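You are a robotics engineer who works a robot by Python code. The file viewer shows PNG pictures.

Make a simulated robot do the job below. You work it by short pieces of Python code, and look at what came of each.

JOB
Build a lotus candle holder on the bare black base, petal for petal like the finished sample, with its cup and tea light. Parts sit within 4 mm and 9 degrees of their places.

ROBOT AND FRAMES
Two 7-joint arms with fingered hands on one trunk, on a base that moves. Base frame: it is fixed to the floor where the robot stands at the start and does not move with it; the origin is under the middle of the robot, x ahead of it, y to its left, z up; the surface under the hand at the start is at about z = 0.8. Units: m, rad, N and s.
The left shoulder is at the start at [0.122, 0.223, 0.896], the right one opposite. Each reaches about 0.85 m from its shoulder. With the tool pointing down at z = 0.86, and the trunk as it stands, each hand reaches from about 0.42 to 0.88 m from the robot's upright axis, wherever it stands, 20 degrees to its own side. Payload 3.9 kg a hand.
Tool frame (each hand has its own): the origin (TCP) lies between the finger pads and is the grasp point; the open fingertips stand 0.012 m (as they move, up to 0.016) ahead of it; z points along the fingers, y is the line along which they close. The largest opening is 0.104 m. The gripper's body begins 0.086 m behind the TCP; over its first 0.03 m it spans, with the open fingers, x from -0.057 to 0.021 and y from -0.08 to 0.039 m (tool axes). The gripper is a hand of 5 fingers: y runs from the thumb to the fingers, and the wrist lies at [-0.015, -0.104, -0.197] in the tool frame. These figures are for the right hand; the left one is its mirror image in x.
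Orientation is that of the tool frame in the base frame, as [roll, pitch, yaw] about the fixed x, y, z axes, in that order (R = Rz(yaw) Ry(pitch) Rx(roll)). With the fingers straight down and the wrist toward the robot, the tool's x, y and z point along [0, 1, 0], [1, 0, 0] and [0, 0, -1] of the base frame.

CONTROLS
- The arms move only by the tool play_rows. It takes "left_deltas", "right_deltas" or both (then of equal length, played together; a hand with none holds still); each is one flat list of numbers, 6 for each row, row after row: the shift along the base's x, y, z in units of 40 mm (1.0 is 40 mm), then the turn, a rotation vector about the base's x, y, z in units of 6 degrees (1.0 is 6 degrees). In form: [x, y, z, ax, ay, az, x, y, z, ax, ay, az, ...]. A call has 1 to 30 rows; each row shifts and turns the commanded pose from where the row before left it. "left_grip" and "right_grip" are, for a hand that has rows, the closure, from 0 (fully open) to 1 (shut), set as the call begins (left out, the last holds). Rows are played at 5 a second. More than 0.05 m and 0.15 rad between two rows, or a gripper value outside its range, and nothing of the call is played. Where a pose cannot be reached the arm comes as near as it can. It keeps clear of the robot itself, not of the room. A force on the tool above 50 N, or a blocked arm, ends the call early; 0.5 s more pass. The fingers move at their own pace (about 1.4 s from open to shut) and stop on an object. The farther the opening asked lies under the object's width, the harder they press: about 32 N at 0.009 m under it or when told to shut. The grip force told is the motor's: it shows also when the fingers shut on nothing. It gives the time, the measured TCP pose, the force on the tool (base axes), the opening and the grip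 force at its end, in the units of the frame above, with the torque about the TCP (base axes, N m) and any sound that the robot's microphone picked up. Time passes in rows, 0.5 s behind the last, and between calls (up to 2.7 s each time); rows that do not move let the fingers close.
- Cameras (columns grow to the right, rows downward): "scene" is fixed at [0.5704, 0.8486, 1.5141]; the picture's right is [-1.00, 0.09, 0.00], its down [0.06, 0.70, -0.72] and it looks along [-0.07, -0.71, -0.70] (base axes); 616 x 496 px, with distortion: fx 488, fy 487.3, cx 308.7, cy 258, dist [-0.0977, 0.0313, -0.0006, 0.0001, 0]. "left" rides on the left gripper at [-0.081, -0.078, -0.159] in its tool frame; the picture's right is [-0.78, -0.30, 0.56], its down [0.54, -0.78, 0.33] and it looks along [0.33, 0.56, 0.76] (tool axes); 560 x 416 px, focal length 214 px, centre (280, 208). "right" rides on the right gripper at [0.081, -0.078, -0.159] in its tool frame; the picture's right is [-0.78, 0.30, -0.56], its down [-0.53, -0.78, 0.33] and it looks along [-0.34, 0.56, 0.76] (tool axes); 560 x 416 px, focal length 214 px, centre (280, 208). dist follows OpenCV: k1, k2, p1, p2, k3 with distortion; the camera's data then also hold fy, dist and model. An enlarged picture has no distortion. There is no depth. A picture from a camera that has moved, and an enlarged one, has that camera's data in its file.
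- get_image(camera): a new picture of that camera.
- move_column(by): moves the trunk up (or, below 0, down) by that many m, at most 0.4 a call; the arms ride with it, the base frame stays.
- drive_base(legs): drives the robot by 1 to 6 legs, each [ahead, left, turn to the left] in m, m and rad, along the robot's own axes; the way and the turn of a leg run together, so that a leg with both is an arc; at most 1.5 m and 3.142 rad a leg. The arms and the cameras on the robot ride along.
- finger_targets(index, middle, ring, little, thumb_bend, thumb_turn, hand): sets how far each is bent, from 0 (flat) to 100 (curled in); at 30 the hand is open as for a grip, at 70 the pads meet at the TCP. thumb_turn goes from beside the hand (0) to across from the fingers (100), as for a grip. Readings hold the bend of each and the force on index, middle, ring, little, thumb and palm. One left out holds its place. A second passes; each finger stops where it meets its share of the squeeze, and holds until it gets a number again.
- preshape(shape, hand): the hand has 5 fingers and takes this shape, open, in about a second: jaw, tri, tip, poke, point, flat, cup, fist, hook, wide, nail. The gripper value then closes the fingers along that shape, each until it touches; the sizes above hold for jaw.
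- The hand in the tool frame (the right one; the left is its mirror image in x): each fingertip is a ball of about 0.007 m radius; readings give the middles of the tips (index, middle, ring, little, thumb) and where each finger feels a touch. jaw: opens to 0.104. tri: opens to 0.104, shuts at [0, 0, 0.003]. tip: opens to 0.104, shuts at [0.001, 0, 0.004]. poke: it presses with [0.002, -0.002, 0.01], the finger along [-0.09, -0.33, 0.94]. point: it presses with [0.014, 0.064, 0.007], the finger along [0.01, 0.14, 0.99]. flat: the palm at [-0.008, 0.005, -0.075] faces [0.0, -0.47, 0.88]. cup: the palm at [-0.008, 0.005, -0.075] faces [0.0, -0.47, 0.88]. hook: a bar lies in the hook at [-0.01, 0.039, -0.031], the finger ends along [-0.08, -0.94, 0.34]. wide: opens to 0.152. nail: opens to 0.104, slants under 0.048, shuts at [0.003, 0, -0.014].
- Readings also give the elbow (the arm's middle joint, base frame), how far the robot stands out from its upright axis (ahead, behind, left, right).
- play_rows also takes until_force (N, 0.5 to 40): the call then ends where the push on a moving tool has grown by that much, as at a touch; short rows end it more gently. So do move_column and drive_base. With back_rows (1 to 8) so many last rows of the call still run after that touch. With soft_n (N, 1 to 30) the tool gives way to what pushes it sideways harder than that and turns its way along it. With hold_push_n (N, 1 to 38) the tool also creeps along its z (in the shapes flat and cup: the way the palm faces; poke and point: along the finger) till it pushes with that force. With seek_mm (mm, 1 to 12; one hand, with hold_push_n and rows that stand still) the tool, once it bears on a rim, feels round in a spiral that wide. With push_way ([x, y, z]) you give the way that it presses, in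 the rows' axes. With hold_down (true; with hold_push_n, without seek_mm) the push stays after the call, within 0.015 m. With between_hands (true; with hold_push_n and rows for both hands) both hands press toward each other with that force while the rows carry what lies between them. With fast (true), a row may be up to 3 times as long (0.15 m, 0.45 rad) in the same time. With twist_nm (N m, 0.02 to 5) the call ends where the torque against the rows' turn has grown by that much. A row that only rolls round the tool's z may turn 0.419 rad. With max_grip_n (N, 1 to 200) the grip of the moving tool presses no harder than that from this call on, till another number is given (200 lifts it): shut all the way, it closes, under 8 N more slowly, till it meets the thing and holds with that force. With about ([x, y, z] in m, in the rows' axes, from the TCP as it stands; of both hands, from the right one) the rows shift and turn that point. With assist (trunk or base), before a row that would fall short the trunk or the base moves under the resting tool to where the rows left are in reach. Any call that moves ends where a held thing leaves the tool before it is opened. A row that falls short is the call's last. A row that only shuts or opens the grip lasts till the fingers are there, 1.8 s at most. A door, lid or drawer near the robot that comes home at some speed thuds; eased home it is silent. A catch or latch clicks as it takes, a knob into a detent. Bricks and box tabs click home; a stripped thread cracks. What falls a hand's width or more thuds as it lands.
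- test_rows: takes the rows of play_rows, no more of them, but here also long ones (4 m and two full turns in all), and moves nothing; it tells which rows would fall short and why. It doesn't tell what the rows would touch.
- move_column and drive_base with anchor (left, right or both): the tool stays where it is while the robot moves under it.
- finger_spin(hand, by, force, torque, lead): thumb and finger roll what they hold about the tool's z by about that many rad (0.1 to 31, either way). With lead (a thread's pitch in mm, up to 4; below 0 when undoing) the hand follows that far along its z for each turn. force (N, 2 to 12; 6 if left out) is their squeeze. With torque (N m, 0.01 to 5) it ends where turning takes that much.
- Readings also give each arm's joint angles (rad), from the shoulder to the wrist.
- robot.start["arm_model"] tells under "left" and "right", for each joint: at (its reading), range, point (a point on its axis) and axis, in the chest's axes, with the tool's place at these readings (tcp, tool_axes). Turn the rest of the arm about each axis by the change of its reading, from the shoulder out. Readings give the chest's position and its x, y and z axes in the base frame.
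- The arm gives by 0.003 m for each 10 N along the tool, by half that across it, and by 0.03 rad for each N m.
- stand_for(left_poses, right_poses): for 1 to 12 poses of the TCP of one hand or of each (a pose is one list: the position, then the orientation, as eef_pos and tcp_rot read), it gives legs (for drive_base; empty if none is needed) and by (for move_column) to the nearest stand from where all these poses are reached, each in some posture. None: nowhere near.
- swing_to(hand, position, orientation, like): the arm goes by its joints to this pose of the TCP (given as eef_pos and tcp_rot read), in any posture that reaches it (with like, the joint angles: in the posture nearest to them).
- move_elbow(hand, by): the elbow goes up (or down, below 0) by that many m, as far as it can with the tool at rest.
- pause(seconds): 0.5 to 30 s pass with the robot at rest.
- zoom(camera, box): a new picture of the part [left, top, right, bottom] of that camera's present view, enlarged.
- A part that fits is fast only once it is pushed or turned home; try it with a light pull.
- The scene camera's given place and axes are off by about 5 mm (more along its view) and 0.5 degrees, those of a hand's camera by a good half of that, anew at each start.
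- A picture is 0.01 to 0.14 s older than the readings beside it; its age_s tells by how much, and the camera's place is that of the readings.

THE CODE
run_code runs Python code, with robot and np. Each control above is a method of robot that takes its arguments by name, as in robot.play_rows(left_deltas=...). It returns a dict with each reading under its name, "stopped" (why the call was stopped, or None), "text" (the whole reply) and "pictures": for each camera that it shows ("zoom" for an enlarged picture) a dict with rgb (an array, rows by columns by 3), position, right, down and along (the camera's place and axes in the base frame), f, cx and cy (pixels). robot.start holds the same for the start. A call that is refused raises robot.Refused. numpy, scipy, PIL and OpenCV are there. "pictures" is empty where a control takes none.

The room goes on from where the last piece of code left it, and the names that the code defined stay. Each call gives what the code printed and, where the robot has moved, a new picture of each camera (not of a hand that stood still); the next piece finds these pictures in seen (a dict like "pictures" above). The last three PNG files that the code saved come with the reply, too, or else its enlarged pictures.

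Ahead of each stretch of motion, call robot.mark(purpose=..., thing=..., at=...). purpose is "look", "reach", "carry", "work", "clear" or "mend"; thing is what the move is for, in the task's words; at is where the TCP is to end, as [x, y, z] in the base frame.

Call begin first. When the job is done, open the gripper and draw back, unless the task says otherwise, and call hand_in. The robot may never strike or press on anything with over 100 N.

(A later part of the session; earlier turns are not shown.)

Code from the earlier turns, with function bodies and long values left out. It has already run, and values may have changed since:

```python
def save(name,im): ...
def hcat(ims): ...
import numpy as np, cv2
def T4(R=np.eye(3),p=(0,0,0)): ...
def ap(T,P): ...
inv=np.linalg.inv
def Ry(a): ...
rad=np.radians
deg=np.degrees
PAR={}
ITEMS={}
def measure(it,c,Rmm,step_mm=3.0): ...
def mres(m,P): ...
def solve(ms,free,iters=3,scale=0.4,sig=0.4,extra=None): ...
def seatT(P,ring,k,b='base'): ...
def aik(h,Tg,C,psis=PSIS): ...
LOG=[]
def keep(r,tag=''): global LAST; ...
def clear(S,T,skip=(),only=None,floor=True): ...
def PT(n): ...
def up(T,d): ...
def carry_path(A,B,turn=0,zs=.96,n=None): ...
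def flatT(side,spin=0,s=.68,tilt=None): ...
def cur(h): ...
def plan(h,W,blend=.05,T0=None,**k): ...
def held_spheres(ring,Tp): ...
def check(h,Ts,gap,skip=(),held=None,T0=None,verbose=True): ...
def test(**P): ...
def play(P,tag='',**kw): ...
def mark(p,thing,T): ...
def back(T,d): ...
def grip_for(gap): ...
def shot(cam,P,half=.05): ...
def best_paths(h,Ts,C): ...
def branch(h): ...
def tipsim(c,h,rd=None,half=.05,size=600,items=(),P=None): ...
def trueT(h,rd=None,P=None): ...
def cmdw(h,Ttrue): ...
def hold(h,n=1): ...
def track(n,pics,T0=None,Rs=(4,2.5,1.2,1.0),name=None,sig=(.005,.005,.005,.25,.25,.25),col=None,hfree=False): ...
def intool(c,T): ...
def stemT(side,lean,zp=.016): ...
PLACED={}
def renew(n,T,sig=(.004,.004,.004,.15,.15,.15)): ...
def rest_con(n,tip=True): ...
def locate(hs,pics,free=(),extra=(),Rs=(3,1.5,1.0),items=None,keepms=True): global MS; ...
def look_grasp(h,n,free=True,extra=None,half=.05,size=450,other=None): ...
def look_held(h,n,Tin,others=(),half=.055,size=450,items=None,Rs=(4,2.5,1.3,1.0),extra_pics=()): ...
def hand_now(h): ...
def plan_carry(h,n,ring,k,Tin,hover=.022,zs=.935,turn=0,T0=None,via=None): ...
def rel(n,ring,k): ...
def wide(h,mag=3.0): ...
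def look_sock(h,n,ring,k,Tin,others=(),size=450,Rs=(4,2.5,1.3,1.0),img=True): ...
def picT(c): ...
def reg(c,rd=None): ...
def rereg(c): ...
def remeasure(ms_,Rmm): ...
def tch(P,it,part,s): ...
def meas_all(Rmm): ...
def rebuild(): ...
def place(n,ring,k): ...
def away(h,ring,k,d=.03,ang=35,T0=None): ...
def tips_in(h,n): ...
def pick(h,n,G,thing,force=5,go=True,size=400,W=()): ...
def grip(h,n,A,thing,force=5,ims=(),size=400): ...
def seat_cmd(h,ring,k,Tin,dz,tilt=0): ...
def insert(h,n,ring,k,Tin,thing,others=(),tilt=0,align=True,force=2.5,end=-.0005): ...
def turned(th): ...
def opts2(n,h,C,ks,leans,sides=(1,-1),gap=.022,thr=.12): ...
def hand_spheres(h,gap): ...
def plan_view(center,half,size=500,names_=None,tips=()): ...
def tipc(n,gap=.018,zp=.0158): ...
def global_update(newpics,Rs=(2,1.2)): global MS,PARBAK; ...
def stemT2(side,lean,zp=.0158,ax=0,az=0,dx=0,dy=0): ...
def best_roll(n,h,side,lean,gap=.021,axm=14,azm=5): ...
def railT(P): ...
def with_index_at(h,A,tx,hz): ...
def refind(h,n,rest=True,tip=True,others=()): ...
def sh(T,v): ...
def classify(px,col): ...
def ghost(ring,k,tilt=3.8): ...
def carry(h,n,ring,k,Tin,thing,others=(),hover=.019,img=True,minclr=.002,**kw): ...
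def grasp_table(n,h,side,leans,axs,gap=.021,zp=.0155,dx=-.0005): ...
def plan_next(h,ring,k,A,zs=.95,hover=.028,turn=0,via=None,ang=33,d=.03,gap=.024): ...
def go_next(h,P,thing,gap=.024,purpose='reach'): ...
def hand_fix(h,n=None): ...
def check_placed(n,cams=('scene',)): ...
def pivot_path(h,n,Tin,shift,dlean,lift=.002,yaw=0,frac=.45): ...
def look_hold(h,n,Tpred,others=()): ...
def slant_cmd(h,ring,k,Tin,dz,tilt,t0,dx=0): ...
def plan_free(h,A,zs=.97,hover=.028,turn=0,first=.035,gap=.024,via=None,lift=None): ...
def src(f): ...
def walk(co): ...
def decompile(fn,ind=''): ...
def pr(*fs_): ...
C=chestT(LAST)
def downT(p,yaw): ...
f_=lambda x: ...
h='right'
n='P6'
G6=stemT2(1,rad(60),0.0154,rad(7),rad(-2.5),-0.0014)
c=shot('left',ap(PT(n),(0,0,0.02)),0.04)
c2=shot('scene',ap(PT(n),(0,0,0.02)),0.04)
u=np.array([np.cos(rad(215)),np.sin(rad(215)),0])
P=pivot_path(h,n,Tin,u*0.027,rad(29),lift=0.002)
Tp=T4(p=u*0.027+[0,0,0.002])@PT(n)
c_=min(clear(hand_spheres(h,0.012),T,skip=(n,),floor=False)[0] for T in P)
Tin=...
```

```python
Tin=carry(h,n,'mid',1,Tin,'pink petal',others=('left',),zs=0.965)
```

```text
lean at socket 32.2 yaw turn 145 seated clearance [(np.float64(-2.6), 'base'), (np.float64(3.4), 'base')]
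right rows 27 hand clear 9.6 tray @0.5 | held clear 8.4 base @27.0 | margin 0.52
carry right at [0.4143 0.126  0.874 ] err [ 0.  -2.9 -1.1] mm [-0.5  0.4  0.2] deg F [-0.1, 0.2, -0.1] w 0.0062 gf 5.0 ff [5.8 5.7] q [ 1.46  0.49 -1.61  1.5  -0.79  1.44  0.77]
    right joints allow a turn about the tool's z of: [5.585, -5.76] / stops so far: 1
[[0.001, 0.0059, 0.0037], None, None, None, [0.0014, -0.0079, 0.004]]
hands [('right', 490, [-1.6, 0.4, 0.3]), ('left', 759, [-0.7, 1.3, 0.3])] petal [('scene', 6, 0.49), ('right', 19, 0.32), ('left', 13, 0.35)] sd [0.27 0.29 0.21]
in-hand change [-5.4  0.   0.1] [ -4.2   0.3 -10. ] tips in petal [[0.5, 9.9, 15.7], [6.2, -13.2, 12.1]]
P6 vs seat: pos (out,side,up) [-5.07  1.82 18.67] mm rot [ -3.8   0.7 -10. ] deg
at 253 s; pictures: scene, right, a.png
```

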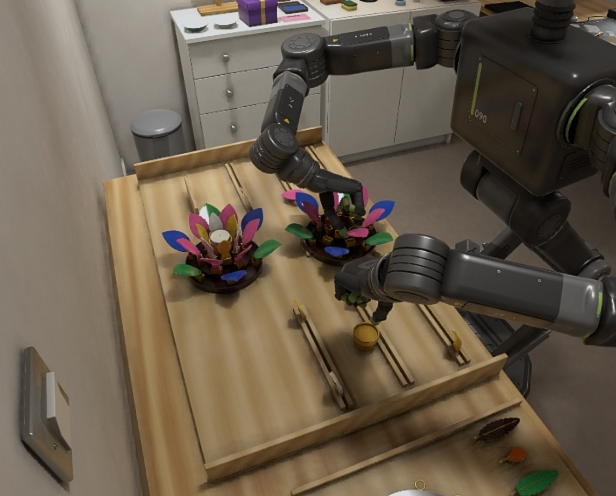

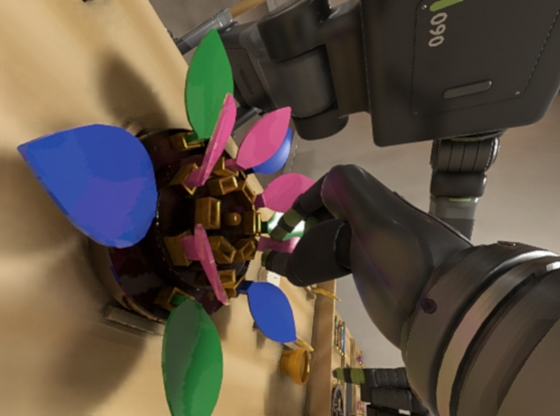

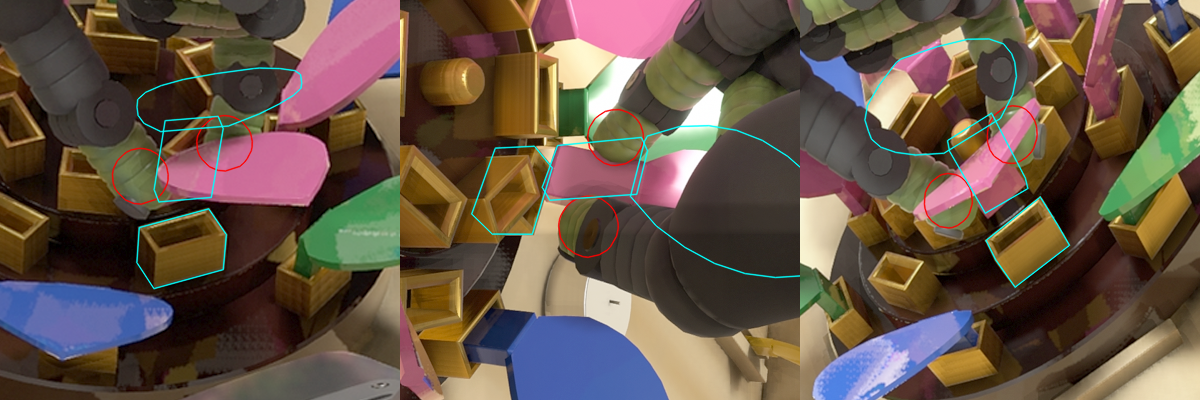

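```python
def multi_fit(h,n,Tbase,pin,drs,pics,Rs=(4,2.5,1.3,1.0),occ=True):
    best=[]
    for dr in drs:
        T0=Tbase@T4(p=pin)@T4(Ry(rad(dr)))@T4(p=-np.array(pin))
        renew(n,T0,(0.002,0.002,0.002,0.1,0.15,0.1)); it=ITEMS[n]
        if occ: it['occ']=[x for x in PLACED if x!=n]
        for Rmm in Rs:
            m1=[m for m in (measure(it,c,Rmm,2) for c in pics if c is not None) if m and len(m['I'])>=6]
            if not m1: break
            solve(m1,[it['name']],3,scale=Rmm/4,extra=[])
        sc=sum((abs(mres(m,PAR))<0.4).sum() for m in m1)
        best.append((sc,dr,it,[(m['c']['name'],len(m['I']),round(float(np.median(abs(mres(m,PAR)))),2)) for m in m1]))
        print(dr,sc,best[-1][3])
    b=max(best,key=lambda x:x[0]); ITEMS[n]=b[2]; return b
Tnom=trueT(h)@inv(stemT2(1,rad(32),0.0144,rad(5),rad(-2),-0.0018))
Pc=ap(seatT(PAR,'mid',1),(0.012,0,0.04))
pics=[shot(c,Pc,0.055) for c in ('scene','right','left')]
b=multi_fit(h,n,Tnom,(-0.002,0,0.0144),(8,13,18,23,28),pics)
Tin=inv(trueT(h))@PT(n); G_=inv(Tin); print('lean',deg(np.arctan2(G_[0,2],-G_[2,2])),tips_in(h,n).round(1)); rel(n,'mid',1)
save('a.png',hcat([tipsim(c,h,half=0.045,items=[n,'s_mid1'],size=500,P=Pc) for c in pics]))
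```

```text
8 23 [('right', 18, 0.1), ('left', 6, 0.04)]
13 55 [('scene', 26, 0.12), ('right', 19, 0.13), ('left', 14, 0.09)]
18 70 [('scene', 34, 0.08), ('right', 19, 0.15), ('left', 24, 0.06)]
23 70 [('scene', 34, 0.09), ('right', 19, 0.13), ('left', 23, 0.06)]
28 69 [('scene', 34, 0.08), ('right', 19, 0.12), ('left', 22, 0.05)]
lean 57.1843340918133 [[ -2.3  11.5  15.3]
 [ -1.7 -12.5  14.1]]
P6 vs seat: pos (out,side,up) [-6.31  1.13 18.49] mm rot [ 1.  25.2  3.7] deg
at 253 s; pictures: a.png
```

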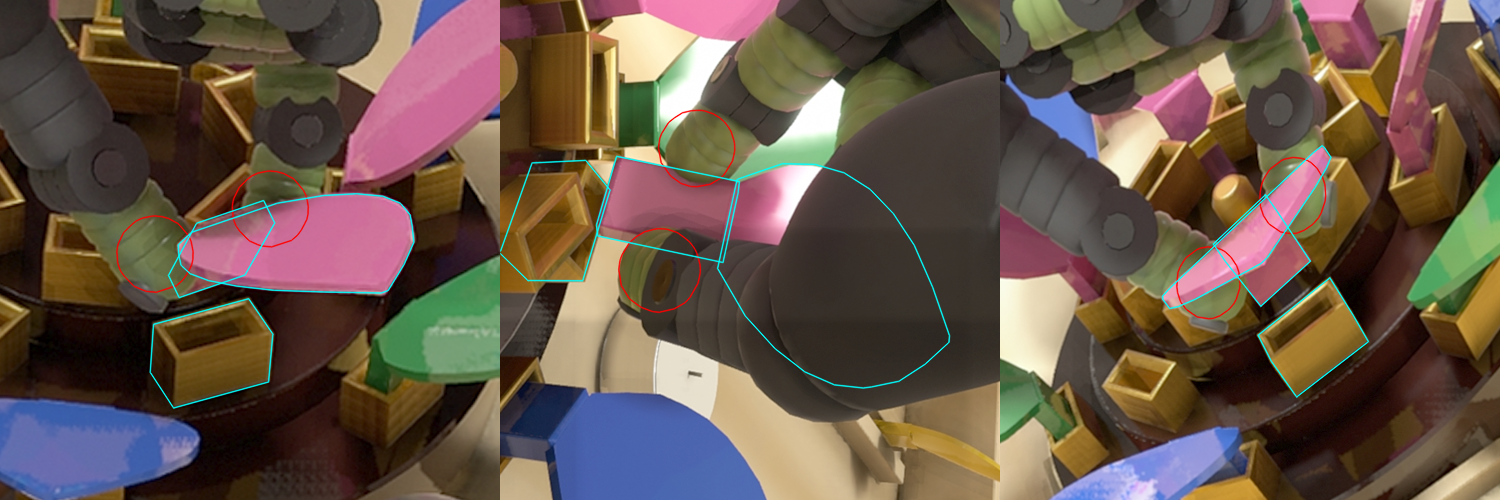

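```python
ring,k='mid',1
top=PAR['geo'][4]-PAR['seat'][1]; t0=13
B=slant_cmd(h,ring,k,Tin,0.002,3.8,t0); D=trueT(h)[:3,3]-cur(h)[:3,3]
print('seated',f_(clear(hand_now(h)[:10],T4(p=D)@B)),f_(clear(hand_now(h)[10:],T4(p=D)@B)))
A1=slant_cmd(h,ring,k,Tin,top+0.003,t0,t0)
P=plan(h,[A1],v=0.006,w=0.06)
check(h,P,0.011,held=held_spheres(ring,Tin)); print(test(right=P))
mark('carry','pink petal',B)
r=play({h:P},'align')
Tin=look_sock(h,n,ring,k,Tin,others=('left',),size=450,Rs=(3,2,1.3,1.0))[0]
```

```text
seated (-0.2, 'base') (1.4, 'base')
right rows 6 hand clear 6.9 base @4.5 | held clear 2.0 base @6.0 | margin 0.60
every row is in reach
right fingertips at the last pose, as now bent (base frame): [[0.403, 0.129, 0.867], [0.429, 0.099, 0.917], [0.43, 0.107, 0.933], [0.431, 0.112, 0.945], [0.426, 0.135, 0.866]]
align right at [0.4138 0.1297 0.8704] err [-0.6  1.2  0.9] mm [ 0.1 -0.2  0.2] deg F [-0.2, -0.2, 0.6] w 0.0075 gf 5.1 ff [5.9 6. ] q [ 1.36  0.59 -1.54  1.56 -0.77  1.34  0.62]
    right joints allow a turn about the tool's z of: [4.712, -3.142] / stops so far: 1
hands [('right', 359, [-1.0, -0.7, -0.6]), ('left', 776, [-0.8, 1.4, 0.3])] petal [('scene', 40, 0.25), ('right', 20, 0.11), ('left', 40, 0.12)] sd [0.14 0.12 0.16]
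in-hand change [-0.6  0.4  0.1] [ 2.   0.7 -1.1] tips in petal [[-2.1, 11.6, 14.8], [-2.8, -12.2, 14.2]]
P6 vs seat: pos (out,side,up) [-0.62 -0.52 15.1 ] mm rot [ 1.7 13.8 -1.1] deg
at 254 s; pictures: scene, right, a.png
```

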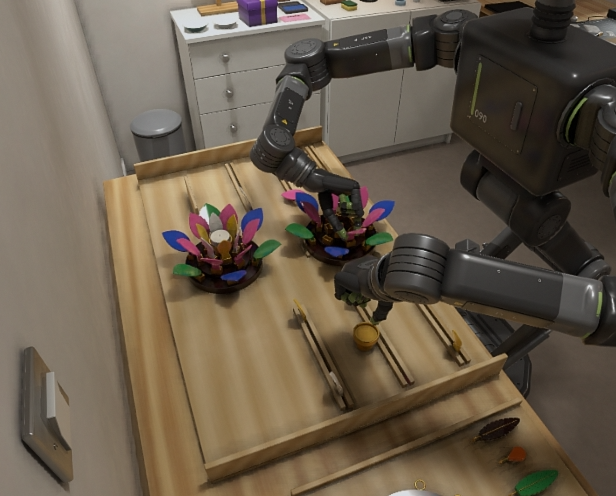

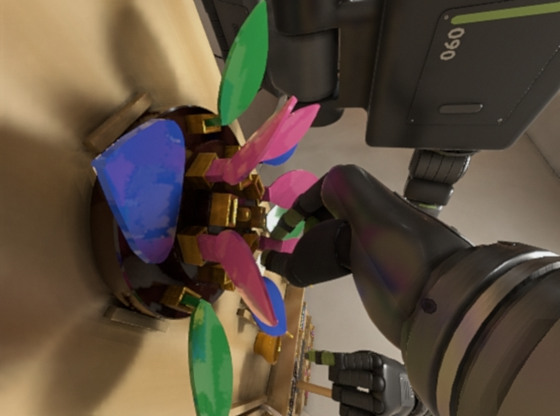

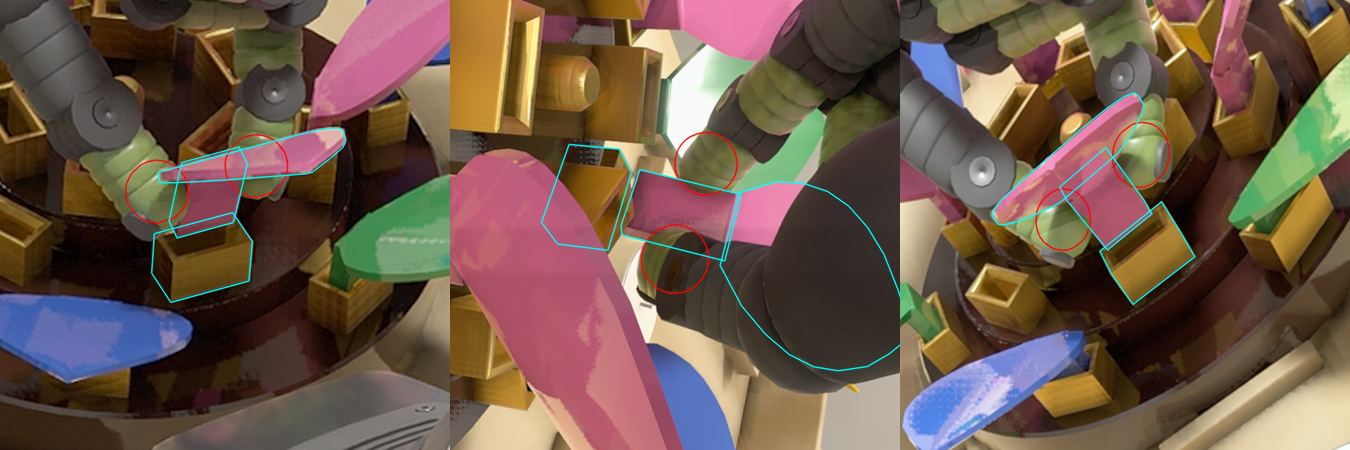

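```python
seq=[(top+0.002,13),(top,13),(top-0.002,12.3),(top-0.004,9.5),(0.0047,6.5),(0.003,4.5),(0.0015,3.8),(0.0005,3.8)]
P=[slant_cmd(h,ring,k,Tin,dz,tl,t0,dx=0.0002) for dz,tl in seq]
mark('carry','pink petal',P[-1])
r=play({h:P},'insert',until_force=3)
print(r.get('right_touch'))
pin=ap(inv(Tin),np.array(LAST[h+'_fingertips'])[[0,4]].mean(0))
hand_fix(h)
Pc=ap(seatT(PAR,'mid',1),(0.012,0,0.03))
pics=[shot(c,Pc,0.055) for c in ('scene','right','left')]
b=multi_fit(h,n,trueT(h)@Tin,pin,(-9,-4),pics)
Tin=inv(trueT(h))@PT(n); print(tips_in(h,n).round(1)); v=rel(n,'mid',1)
save('a.png',hcat([tipsim(c,h,half=0.045,items=[n,'s_mid1'],size=450,P=Pc) for c in pics]))
```

```text
STOPPED insert stopped in row 8 (right hand): the force on the tool changed by as much as was asked; the commanded pose now lies on the row's line, as far along as the tool got
insert right at [0.4133 0.1276 0.8593] err [ 0.  -0.1  3.6] mm [ 0.1  0.  -0.3] deg F [0.6, -0.2, 0.6] w 0.0067 gf 4.6 ff [5.5 7.2] q [ 1.34  0.6  -1.54  1.56 -0.79  1.33  0.57]
    right joints allow a turn about the tool's z of: [4.712, -2.967] / stops so far: 1 / stopped in row 8 (right hand): the force on the tool changed by as much as was asked; the commanded pose now lies on the row's line, as far along as the tool got
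[[0.0012, 0.0061, 0.0044], None, None, None, [0.0018, -0.009, 0.0046]]
hand right res 0.23 n 304 off [ 0.3 -0.5  0.4] sd [0.06 0.07 0.11] []
-9 45 [('scene', 24, 0.18), ('right', 9, 0.15), ('left', 28, 0.24)]
-4 42 [('scene', 32, 0.38), ('right', 10, 0.17), ('left', 27, 0.3)]
[[ -2.6  11.8  14.9]
 [ -0.8 -12.6  13. ]]
P6 vs seat: pos (out,side,up) [-0.18 -0.71  3.  ] mm rot [-3.7  6.2 -0.8] deg
at 257 s; pictures: scene, right, a.png
```

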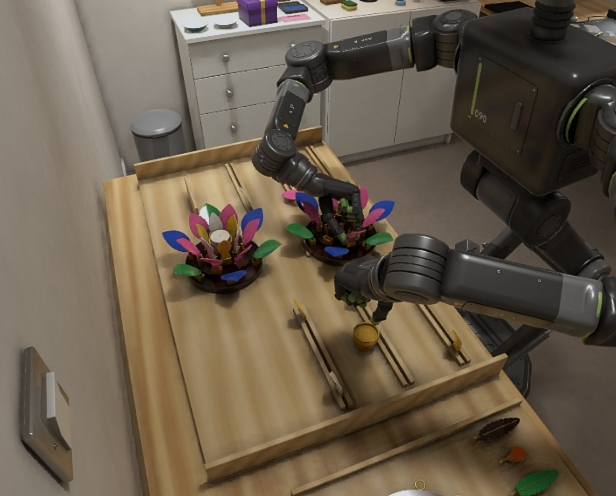

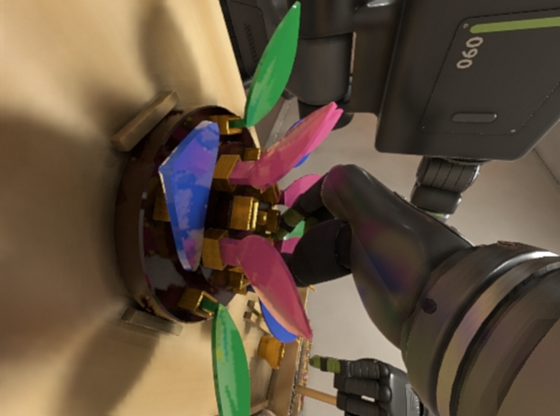

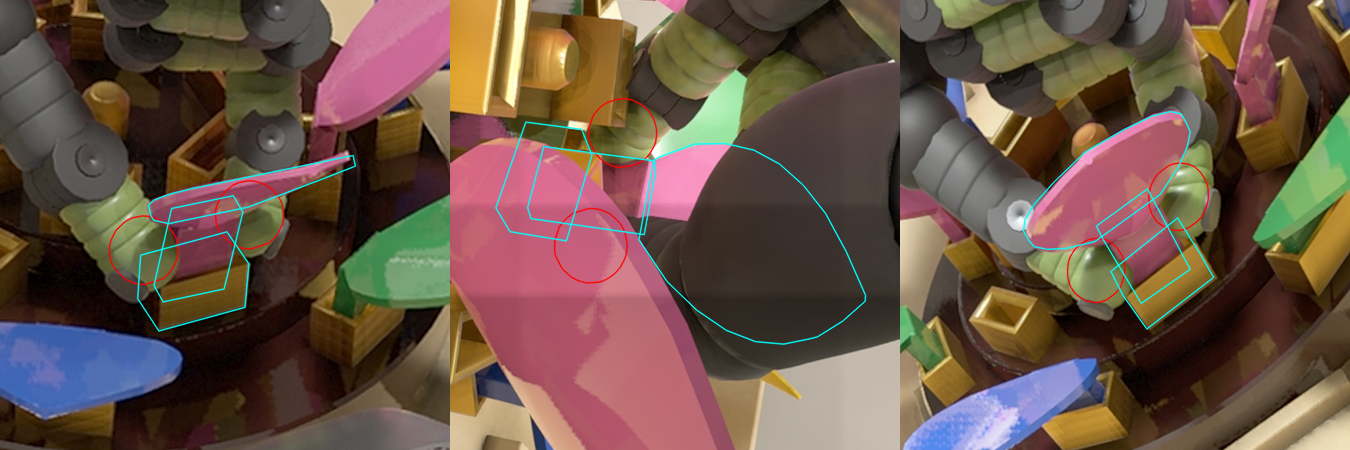

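```python
place(n,'mid',1)
Sx=seatT(PAR,'mid',1)
tp=ap(inv(Sx)@trueT(h),np.array(LAST[h+'_fingertips'])[[0,4]]); print(tp*1000)
off=ap(inv(Sx)@trueT(h),(0,-0.0012,0.0035)); print(off*1000)
T1=cur(h); T1[:3,3]+=-Sx[:3,0]*0.0008-Sx[:3,1]*off[1]*0.5+[0,0,0.0003]
print([f_(clear(hand_spheres(h,g),T4(p=trueT(h)[:3,3]-cur(h)[:3,3])@T1,only=[x for x in PLACED if x!=n])) for g in (0.02,0.023)])
mark('clear','pink petal',T1)
r=play({h:[T1,T1]},'release',right_grip=grip_for(0.021))
ims=check_placed(n,('scene','left'))
save('a.png',hcat(ims))
```

```text
[[ -1.0591  12.0177  17.3462]
 [  0.3627 -12.4145  16.835 ]]
[ 0.3602  0.0191 18.3095]
[(5.6, 'P1'), (4.3, 'P1')]
release right at [0.4136 0.1272 0.8594] err [ 0.1  0.4 -0.2] mm [0. 0. 0.] deg F [0.4, -0.4, 0.3] w 0.0226 gf 0.1 ff [0.1 0. ] q [ 1.34  0.6  -1.54  1.56 -0.79  1.33  0.57]
    right joints allow a turn about the tool's z of: [4.712, -2.967] / stops so far: 1
hand left res 0.22 n 762 off [-0.8  1.4  0.4] sd [0.07 0.06 0.1 ] []
seated [('scene', 32, 0.23), ('left', 31, 0.06)] P6 vs seat: pos (out,side,up) [-0.48 -0.16  0.37] mm rot [-0.3  4.3 -0.2] deg
at 259 s; pictures: scene, right, a.png
```

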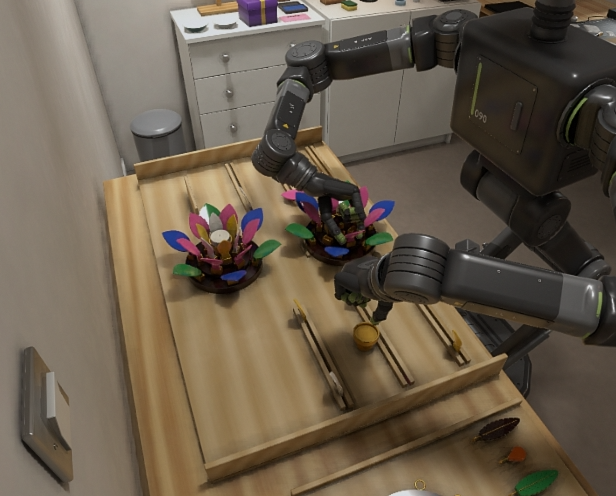

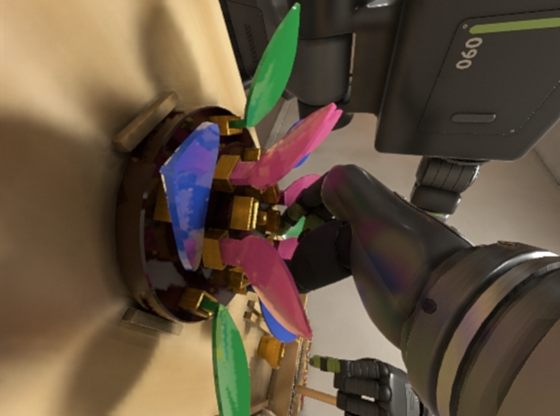

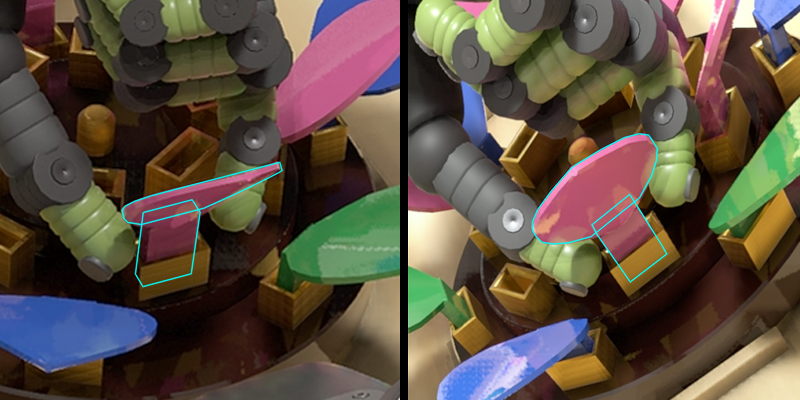

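```python
n='P5'
refind(h,n,rest=False) if False else None
for lean in (30,36):
  for ax in (-9,-6,-3,0):
    G=stemT2(1,rad(lean),0.0158,rad(ax),rad(-ax*0.45),-0.0005)
    A=PT(n)@G; S=hand_spheres(h,0.021)
    fl=(ap(A,S[:10,:3])[:,2]-S[:10,3])-PAR['tray'][0]
    B=up(seatT(PAR,'mid',0)@G,0.0015)
    print(lean,ax,'pick',f_(min(clear(S,up(A,d),skip=(n,),floor=False) for d in (0,0.012,0.025))),'fl %.1f'%(fl.min()*1000),'own',f_(min(clear(S,up(A,d),only=(n,)) for d in (0,0.004,0.008))),
      '| sock',[f_(clear(hand_spheres(h,g),B,only=list(PLACED),floor=False)) for g in (0.012,0.019,0.022)],f_(clear(hand_spheres(h,0.012)[10:],B,skip=list(PLACED))))
G5=stemT2(1,rad(33),0.0158,rad(-7),rad(3),-0.0005)
A=PT(n)@G5;B=seatT(PAR,'mid',0)@G5
for nm,(a_,b_) in dict(go=(cur(h),A),carry=(A,B)).items():
  for turn in (0,1,-1):
    Pp,dy=carry_path(a_,b_,turn,zs=0.97); print(nm,turn,round(deg(dy)),[(m,b) for m,b,_,_ in best_paths(h,Pp,C)])
print(branch(h))
```

```text
30 -9 pick (4.5, 'rails') fl 3.8 own (0.5, 'P5') | sock [(0.8, 'P6'), (0.8, 'P6'), (0.8, 'P6')] (2.6, 'base')
30 -6 pick (3.6, 'rails') fl 3.6 own (1.4, 'P5') | sock [(2.7, 'P6'), (2.7, 'P6'), (2.7, 'P6')] (3.5, 'base')
30 -3 pick (2.8, 'rails') fl 3.5 own (2.4, 'P5') | sock [(4.5, 'P6'), (3.4, 'P3'), (2.5, 'P3')] (4.4, 'base')
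30 0 pick (2.0, 'rails') fl 3.3 own (3.2, 'P5') | sock [(4.7, 'P3'), (2.4, 'P3'), (1.5, 'P3')] (5.3, 'base')
36 -9 pick (4.9, 'rails') fl 3.8 own (0.8, 'P5') | sock [(2.0, 'P6'), (2.0, 'P6'), (2.0, 'P6')] (1.0, 'base')
36 -6 pick (4.0, 'rails') fl 3.6 own (1.8, 'P5') | sock [(3.7, 'P6'), (3.7, 'P6'), (3.1, 'P6')] (1.9, 'base')
36 -3 pick (3.2, 'rails') fl 3.5 own (2.7, 'P5') | sock [(5.5, 'P6'), (3.3, 'P3'), (2.4, 'P3')] (2.9, 'base')
36 0 pick (2.3, 'rails') fl 3.3 own (3.3, 'tray') | sock [(4.7, 'P3'), (2.5, 'P3'), (1.5, 'P3')] (3.8, 'base')
go 0 -114 [(0.55, 2), (0.47, 3)]
go 1 246 []
go -1 -474 []
carry 0 58 [(0.46, 2), (0.46, 3)]
carry 1 418 []
carry -1 -302 []
2
at 259 s; pictures: none, as the robot has not moved
```

```python
G5=stemT2(1,rad(33),0.0158,rad(-4.5),rad(2),-0.0003)
A=cmdw(h,PT(n)@G5)
P=plan_next(h,'mid',1,A,zs=0.975,hover=0.028,gap=0.0215,ang=35)
P=P[2:]
check(h,P,0.0225)
t_=test(right=P); print(t_)
if t_.startswith('every'):
    mark('reach','pink petal',P[-1])
    r=play({h:P},'to P5')
    refind(h,n,rest=False)
    print(PT(n))
    ims=check_placed('P6')
```

```text
yaw turn -116 centring 0.3 mm first rows [np.float64(2.4), np.float64(1.7), np.float64(2.3), np.float64(4.9), np.float64(25.9), np.float64(53.1)]
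right rows 22 hand clear 14.6 P6 @0.5
right rows 23 hand clear 2.3 P6 @0.5 | margin 0.41
every row is in reach
right fingertips at the last pose, as now bent (base frame): [[0.484, -0.04, 0.846], [0.508, -0.068, 0.892], [0.524, -0.074, 0.892], [0.536, -0.078, 0.893], [0.478, -0.075, 0.847]]
to P5 right at [ 0.4823 -0.0572  0.8494] err [ 0.2  0.6 -1.8] mm [ 0.3  0.1 -0.1] deg F [0.0, -0.7, 0.1] w 0.0224 gf 0.0 ff [0.  0.1] q [ 1.62  1.17 -1.91  1.83 -0.9   0.82  2.48]
    right joints allow a turn about the tool's z of: [0.349, -5.76] / stops so far: 1
hand right res 0.17 n 1104 off [-1.1 -0.7 -0.3] sd [0.05 0.06 0.1 ] []
P5 moved [-0.1  0.1 -0.2] [ 0.2 -0.   0.1] tips [[-22.0, 18.7, 30.6], [-19.9, -16.4, 32.4]] [('right', 26, 0.03), ('scene', 35, 0.03)]
[[ 0.5454  0.2696  0.7936  0.4681]
 [-0.1491  0.963  -0.2247 -0.0549]
 [-0.8248  0.0042  0.5654  0.8109]
 [ 0.      0.      0.      1.    ]]
seated [('scene', 35, 0.07)] P6 vs seat: pos (out,side,up) [-0.36 -0.36 -0.61] mm rot [-0.9  3.7 -1.2] deg
at 264 s; pictures: scene, right, a.png
```

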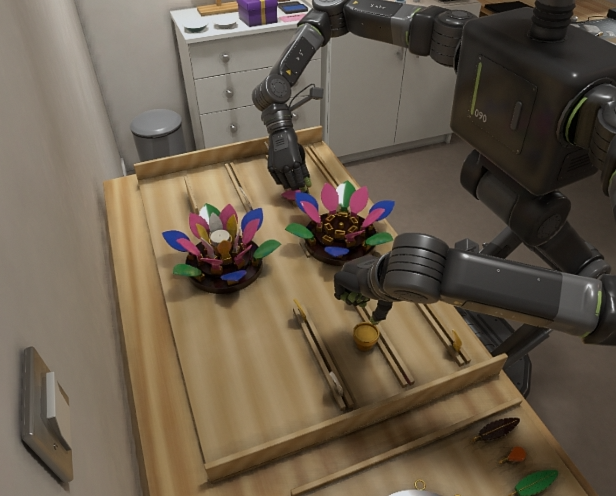

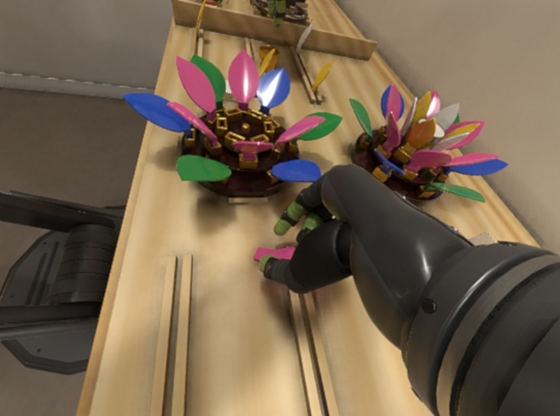

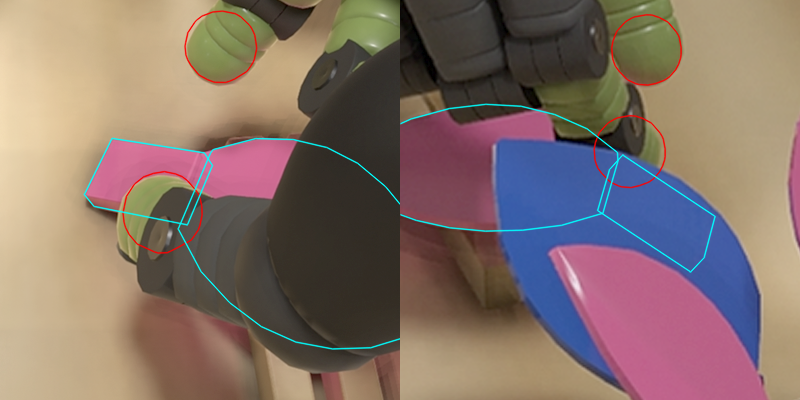

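```python
Tin=pick(h,n,G5,'pink petal')
if Tin is not None:
    G_=inv(Tin); print('lean',deg(np.arctan2(G_[0,2],-G_[2,2])))
```

```text
right rows 5 hand clear 3.1 P5 @4.5 | margin 0.54
descend right at [ 0.4811 -0.0576  0.825 ] err [ 0.2 -0.8  1.7] mm [ 0.1  0.  -0.1] deg F [-0.6, 0.6, 0.0] w 0.0224 gf 0.1 ff [0.1 0. ] q [ 1.56  1.15 -1.92  1.8  -0.9   0.78  2.44]
    right joints allow a turn about the tool's z of: [0.349, -5.76] / stops so far: 1
hand right res 0.18 n 1179 off [-0.5  0.3  0.2] sd [0.05 0.06 0.08] [('5_v152', 'r', 39, 0.08)]
tips [[-2.8, 18.9, 15.1], [-0.7, -16.2, 16.8]]
left to go 1.6 mm
grip right at [ 0.4813 -0.0585  0.8225] err [-0.2 -0.5 -1. ] mm [ 0.1  0.1 -0. ] deg F [-1.2, -0.7, 1.0] w 0.0083 gf 3.8 ff [2.9 3.8] q [ 1.56  1.15 -1.92  1.8  -0.9   0.78  2.43]
    right joints allow a turn about the tool's z of: [0.349, -5.76] / stops so far: 1
[[0.0011, 0.0078, 0.004], None, None, None, [-0.0014, -0.0073, 0.0053]]
hand right res 0.18 n 1120 off [-0.   0.6  0.1] sd [0.05 0.06 0.09] []
petal moved [-0.3  1.2  0.3] [-2.5  0.3 -0.2] tips [[-0.2, 11.6, 14.5], [0.3, -13.0, 14.9]] [('right', 26, 0.05), ('scene', 25, 0.05)]
lean 33.15403792646007
at 267 s; pictures: scene, right, a.png
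```

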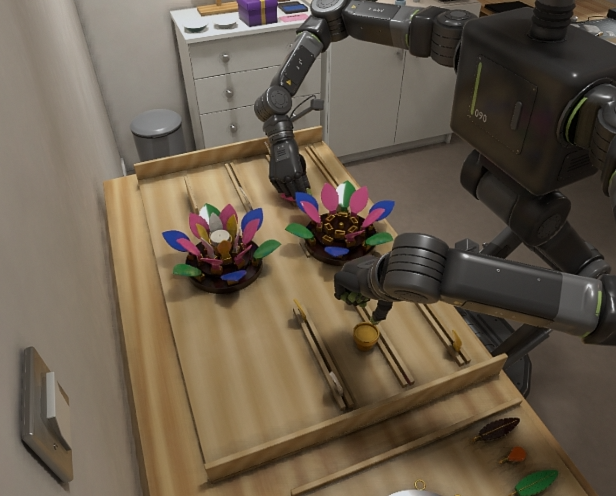

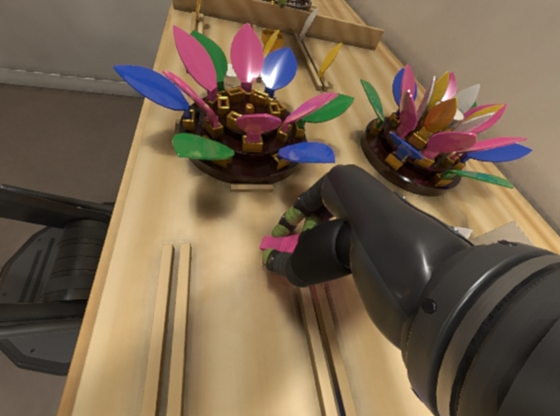

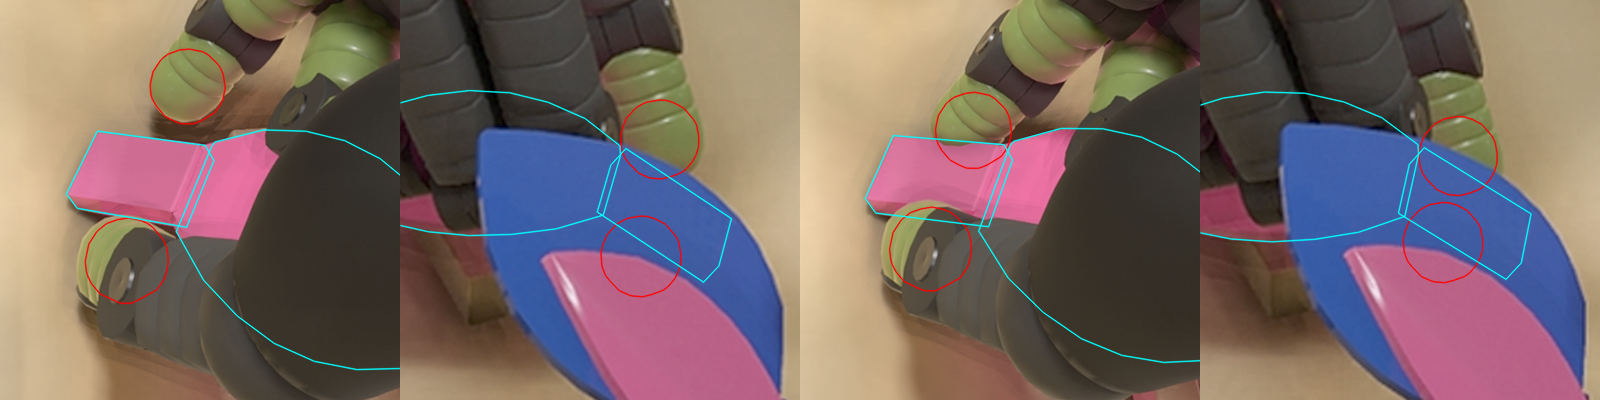

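```python
pin=np.array([0,0,0.0147])
Tin=Tin@T4(p=pin)@T4(Ry(rad(4)))@T4(p=-pin)
Tin=carry(h,n,'mid',0,Tin,'pink petal',others=('left',),zs=0.955)
```

```text
lean at socket 37.2 yaw turn 60 seated clearance [(np.float64(-2.9), 'base'), (np.float64(-0.1), 'base')]
right rows 17 hand clear 5.5 rails @0.5 | held clear 8.5 base @17.0 | margin 0.40
carry right at [0.4567 0.117  0.8743] err [-1.   1.1  0. ] mm [ 0.1 -0.3 -0. ] deg F [-0.8, 0.3, 0.8] w 0.0098 gf 2.9 ff [2.6 2.7] q [ 1.59  0.85 -1.82  2.06 -1.45  0.48  1.86]
    right joints allow a turn about the tool's z of: [0.175, -3.84] / stops so far: 1
[[0.0007, 0.0079, 0.004], None, None, None, [-0.0008, -0.0058, 0.0026]]
hands [('right', 622, [-0.6, -0.6, -0.0]), ('left', 820, [-0.1, -1.1, 0.1])] petal [('scene', 37, 0.09), ('right', 22, 0.06), ('left', 47, 0.53)] sd [0.14 0.19 0.14]
in-hand change [-0.4 -0.6 -0.3] [-0.5 -0.2  0.1] tips in petal [[-0.5, 12.1, 14.0], [0.5, -12.8, 14.8]]
P5 vs seat: pos (out,side,up) [-0.28 -0.1  19.18] mm rot [-0.7 -0.3  0.2] deg
at 271 s; pictures: scene, right, a.png
```

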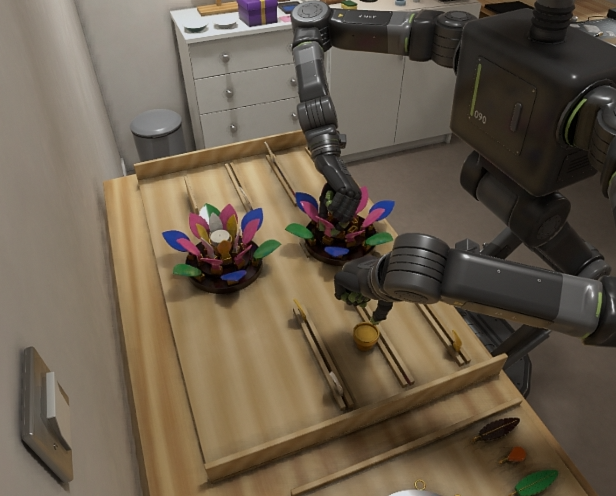

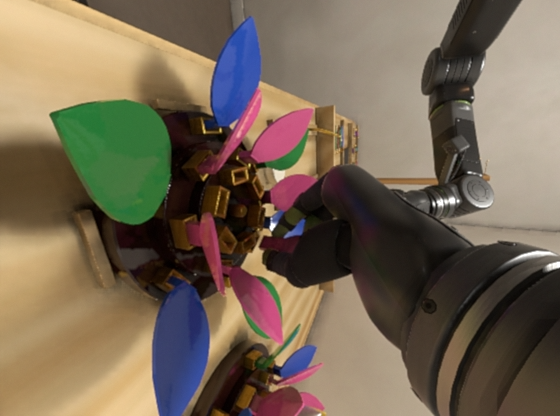

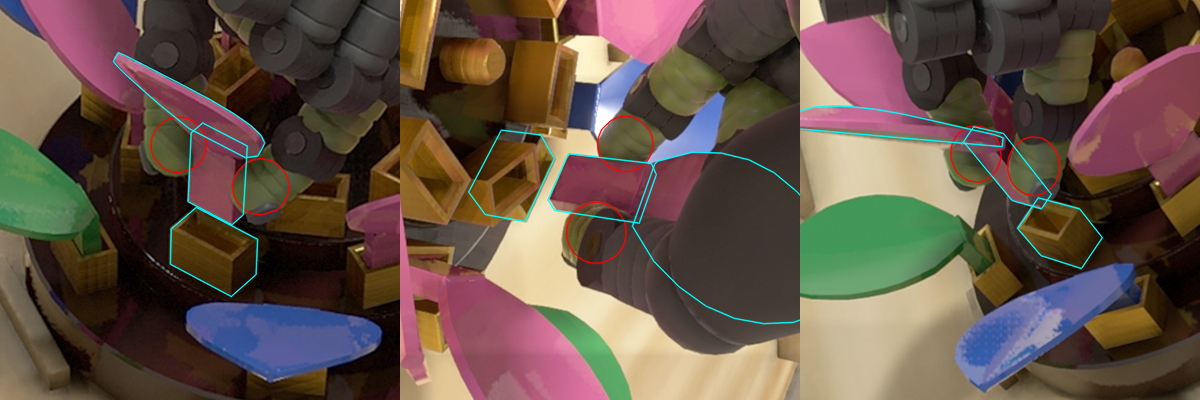

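```python
B=up(seatT(PAR,'mid',0)@inv(Tin),0.002)
print([f_(clear(hand_spheres(h,g),B,only=list(PLACED),floor=False)) for g in (0.012,0.019,0.022)])
Tin,ok=insert(h,n,'mid',0,Tin,'pink petal',others=('left',),tilt=1.5,align=False,end=0.0003)
print(ok, r.get('right_touch'))
```

```text
[(2.9, 'P3'), (0.7, 'P3'), (-0.3, 'P3')]
seated clearance [(np.float64(-2.3), 'base'), (np.float64(0.8), 'base')]
STOPPED insert stopped in row 7 (right hand): the force on the tool changed by as much as was asked; the commanded pose now lies on the row's line, as far along as the tool got
insert right at [0.4562 0.118  0.8577] err [-1.1  0.6  2.3] mm [-0.2 -0.2 -0.1] deg F [0.6, -0.7, 2.4] w 0.0096 gf 2.8 ff [3.  3.9] q [ 1.56  0.82 -1.84  2.02 -1.43  0.47  1.83]
    right joints allow a turn about the tool's z of: [0.175, -3.84] / stops so far: 1 / stopped in row 7 (right hand): the force on the tool changed by as much as was asked; the commanded pose now lies on the row's line, as far along as the tool got
hands [('right', 539, [-0.8, -1.0, 0.1]), ('left', 790, [-0.1, -1.1, 0.2])] petal [('scene', 36, 0.28), ('right', 8, 0.12), ('left', 44, 0.11)] sd [0.28 0.38 0.31]
in-hand change [-0.3 -0.9 -0.2] [-2.7  1.8  0.3] tips in petal [[-0.6, 12.4, 14.8], [0.8, -13.3, 14.7]]
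P5 vs seat: pos (out,side,up) [-0.52 -0.24  2.38] mm rot [-3.   3.2  0.2] deg
True None
at 273 s; pictures: scene, right, a.png
```

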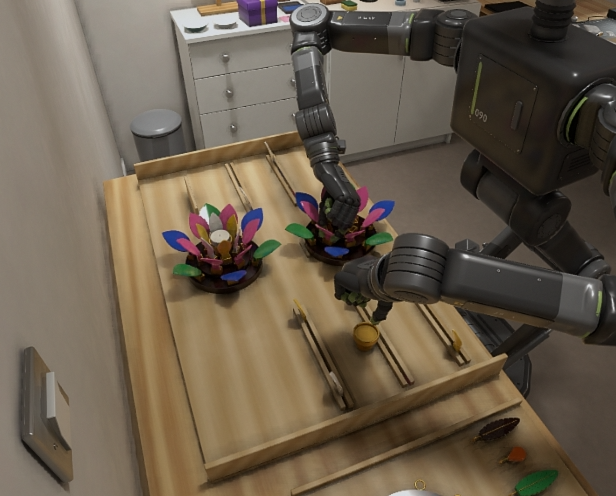

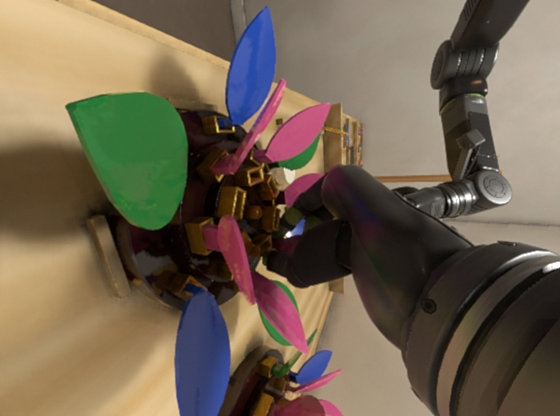

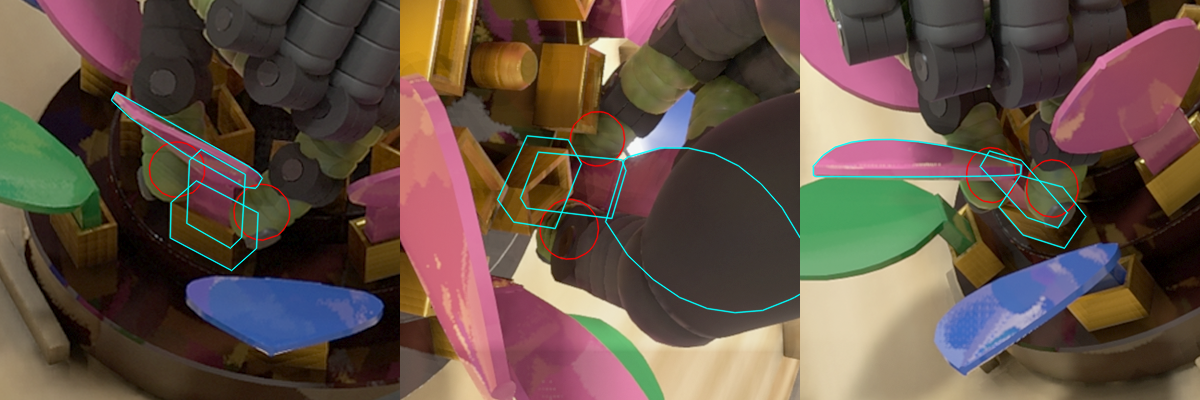

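```python
INN={'Y1':'left','Y2':'left','Y3':'left','W1':'left','W2':'right','W3':'right'}
for n_,h_ in INN.items():
    T=PT(n_); print(n_,T[:3,3].round(4),'out az %.1f'%deg(np.arctan2(T[1,0],T[0,0])),'z',T[:3,2].round(3))
    for side in (1,-1):
        G=flatT(side,0,0.62); A=T@G
        d=aik(h_,A,C)
        s='   side %d pick %s |'%(side,np.round(d[1].max(1)[2:],2) if d is not None else None)
        for k_ in ((0,2,4) if n_[0]=='W' else (1,3,5)):
            B=seatT(PAR,'inner',k_)@G
            for turn in (0,1,-1):
                Pp,dy=carry_path(A,B,turn,zs=1.0)
                if abs(dy)>rad(305): continue
                bp=best_paths(h_,Pp,C)
                bp=[(m,b) for m,b,_,_ in bp if b>=2]
                if bp: s+=' k%d %d %s'%(k_,deg(dy),bp)
        print(s)
```

```text
Y1 [0.5246 0.2946 0.8091] out az 15.6 z [0.027 0.007 1.   ]
   side 1 pick [0.78 0.78] | k1 59 [(0.51, 2), (0.43, 3)] k3 179 [(0.46, 2)] k3 -180 [(0.48, 3)] k5 -60 [(0.52, 3), (0.29, 2)] k5 299 [(0.06, 2)]
   side -1 pick None |
Y2 [0.4181 0.2654 0.8089] out az 15.7 z [0.036 0.009 0.999]
   side 1 pick [0.62 0.62] | k1 59 [(0.51, 2), (0.43, 3)] k3 179 [(0.47, 2)] k3 -180 [(0.48, 3)] k5 -60 [(0.52, 3), (0.29, 2)] k5 299 [(0.06, 2)]
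   side -1 pick [-0.02 -0.02] |
Y3 [0.2702 0.3907 0.809 ] out az 15.2 z [0.027 0.008 1.   ]
   side 1 pick [0.22 0.22] | k1 60 [(0.21, 2), (0.21, 3)] k3 -179 [(0.21, 3)] k3 180 [(0.2, 2)] k5 -59 [(0.21, 2), (0.21, 3)] k5 300 [(0.06, 2)]
   side -1 pick [0.17 0.17] | k1 60 [(0.13, 2), (0.09, 3)] k3 -179 [(0.03, 2)]
W1 [0.4821 0.4488 0.8092] out az 15.8 z [0.033 0.006 0.999]
   side 1 pick [0.48 0.79] | k0 0 [(0.56, 3), (0.46, 2)] k2 119 [(0.46, 2)] k2 -240 [(0.32, 3)] k4 -120 [(0.48, 3)] k4 239 [(0.43, 2)]
   side -1 pick None |
W2 [ 0.6164 -0.0429  0.8094] out az 15.4 z [0.04  0.007 0.999]
   side 1 pick [0.71 0.75] | k0 0 [(0.55, 2), (0.55, 3)] k2 119 [(0.62, 3)] k2 -240 [(0.41, 2)] k4 -120 [(0.46, 2)] k4 239 [(0.36, 3)]
   side -1 pick None |
W3 [ 0.5509 -0.2246  0.8094] out az 13.9 z [ 0.066 -0.018  0.998]
   side 1 pick [0.47 0.67] | k0 0 [(0.49, 3), (0.45, 2)] k2 120 [(0.49, 3)] k2 -239 [(0.36, 2)] k4 -119 [(0.37, 2)] k4 240 [(0.36, 3)]
   side -1 pick [0.02 0.01] |
at 273 s; pictures: none, as the robot has not moved
```

```python
GI=flatT(1,0,0.62)
A=cmdw(h,PT('W3')@GI); Hh=back(A,0.042)
print(Hh)
for g in (0.018,0.02):
  for ang in (28,35,42):
    print(g,ang); P=plan_next(h,'mid',0,Hh,zs=0.975,hover=0.0,gap=g,ang=ang)
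D=trueT(h)[:3,3]-cur(h)[:3,3]
for T in P[:5]: print([ (x,f_(clear(hand_spheres(h,0.019),T4(p=D)@T,only=[x],floor=False))[0]) for x in ('P3','P5','P6','base')])
```

```text
[[-0.2369  0.8917 -0.3857  0.5798]
 [ 0.971   0.2309 -0.0625 -0.2203]
 [ 0.0333 -0.3893 -0.9205  0.9016]
 [ 0.      0.      0.      1.    ]]
0.018 28
yaw turn -124 centring -1.6 mm first rows [np.float64(2.3), np.float64(1.1), np.float64(0.0), np.float64(0.7), np.float64(21.2), np.float64(49.6)]
right rows 21 hand clear 10.0 P5 @0.5
0.018 35
yaw turn -124 centring -1.6 mm first rows [np.float64(2.3), np.float64(1.4), np.float64(0.6), np.float64(1.9), np.float64(22.7), np.float64(50.6)]
right rows 21 hand clear 11.2 P5 @0.5
0.018 42
yaw turn -124 centring -1.6 mm first rows [np.float64(2.3), np.float64(1.7), np.float64(1.3), np.float64(2.6), np.float64(22.8), np.float64(48.2)]
right rows 22 hand clear 11.5 P5 @0.5
0.02 28
yaw turn -124 centring -1.6 mm first rows [np.float64(2.4), np.float64(1.9), np.float64(0.8), np.float64(1.2), np.float64(21.1), np.float64(49.7)]
right rows 21 hand clear 10.0 P5 @0.5
0.02 35
yaw turn -124 centring -1.6 mm first rows [np.float64(2.4), np.float64(2.1), np.float64(1.4), np.float64(2.4), np.float64(22.7), np.float64(50.6)]
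right rows 21 hand clear 11.3 P5 @0.5
0.02 42
yaw turn -124 centring -1.6 mm first rows [np.float64(2.4), np.float64(2.5), np.float64(2.0), np.float64(3.1), np.float64(22.8), np.float64(48.2)]
right rows 22 hand clear 11.6 P5 @0.5
[('P3', 1.6), ('P5', 2.5), ('P6', 6.2), ('base', 2.7)]
[('P3', 2.7), ('P5', 2.8), ('P6', 5.4), ('base', 2.7)]
[('P3', 9.3), ('P5', 2.9), ('P6', 9.5), ('base', 3.2)]
[('P3', 24.5), ('P5', 22.8), ('P6', 24.2), ('base', 25.5)]
[('P3', 50.3), ('P5', 48.2), ('P6', 50.4), ('base', 1000.0)]
at 273 s; pictures: none, as the robot has not moved
```

```python
P=plan_next(h,'mid',0,Hh,zs=0.975,hover=0.0,gap=0.020,ang=42)
ok=go_next(h,P,'white petal',0.020)
ims=[]
for x in ('P5','P6','P3'): ims+=check_placed(x,('scene','left'))[:1]
hand_fix('right')
save('a.png',hcat(ims))
```

```text
yaw turn -124 centring -1.6 mm first rows [np.float64(2.4), np.float64(2.5), np.float64(2.0), np.float64(3.1), np.float64(22.8), np.float64(48.2)]
right rows 22 hand clear 11.6 P5 @0.5
NOT PLAYED right hand would fall short: row 16, 17, 18, 19, 20, 21, 22 (row 16: joint 6, 7 at its end (1 is at the shoulder); short by 0.009 m and 0.07 rad; another posture of the arm reaches the last pose; with assist the robot looks for a place from which the rows are in reach)
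right fingertips at the last pose, as now bent (base frame): [[0.592, -0.217, 0.892], [0.602, -0.226, 0.951], [0.607, -0.243, 0.959], [0.61, -0.253, 0.964], [0.57, -0.224, 0.903]]
hand left res 0.23 n 818 off [-0.1 -1.1  0.2] sd [0.07 0.06 0.1 ] []
seated [('scene', 36, 0.31), ('left', 44, 0.11)] P5 vs seat: pos (out,side,up) [-0.47  0.35  2.5 ] mm rot [-3.1  3.3 -0.1] deg
seated [('scene', 34, 0.18), ('left', 42, 0.07)] P6 vs seat: pos (out,side,up) [-0.03 -0.59 -0.41] mm rot [-0.5  3.4 -0.3] deg
seated [('scene', 53, 0.05), ('left', 37, 0.07)] P3 vs seat: pos (out,side,up) [-0.58  0.27 -0.07] mm rot [ 0.5  4.  -0.1] deg
hand right res 0.25 n 566 off [-0.8 -0.9  0.1] sd [0.04 0.05 0.07] []
at 273 s; pictures: scene, a.png
```

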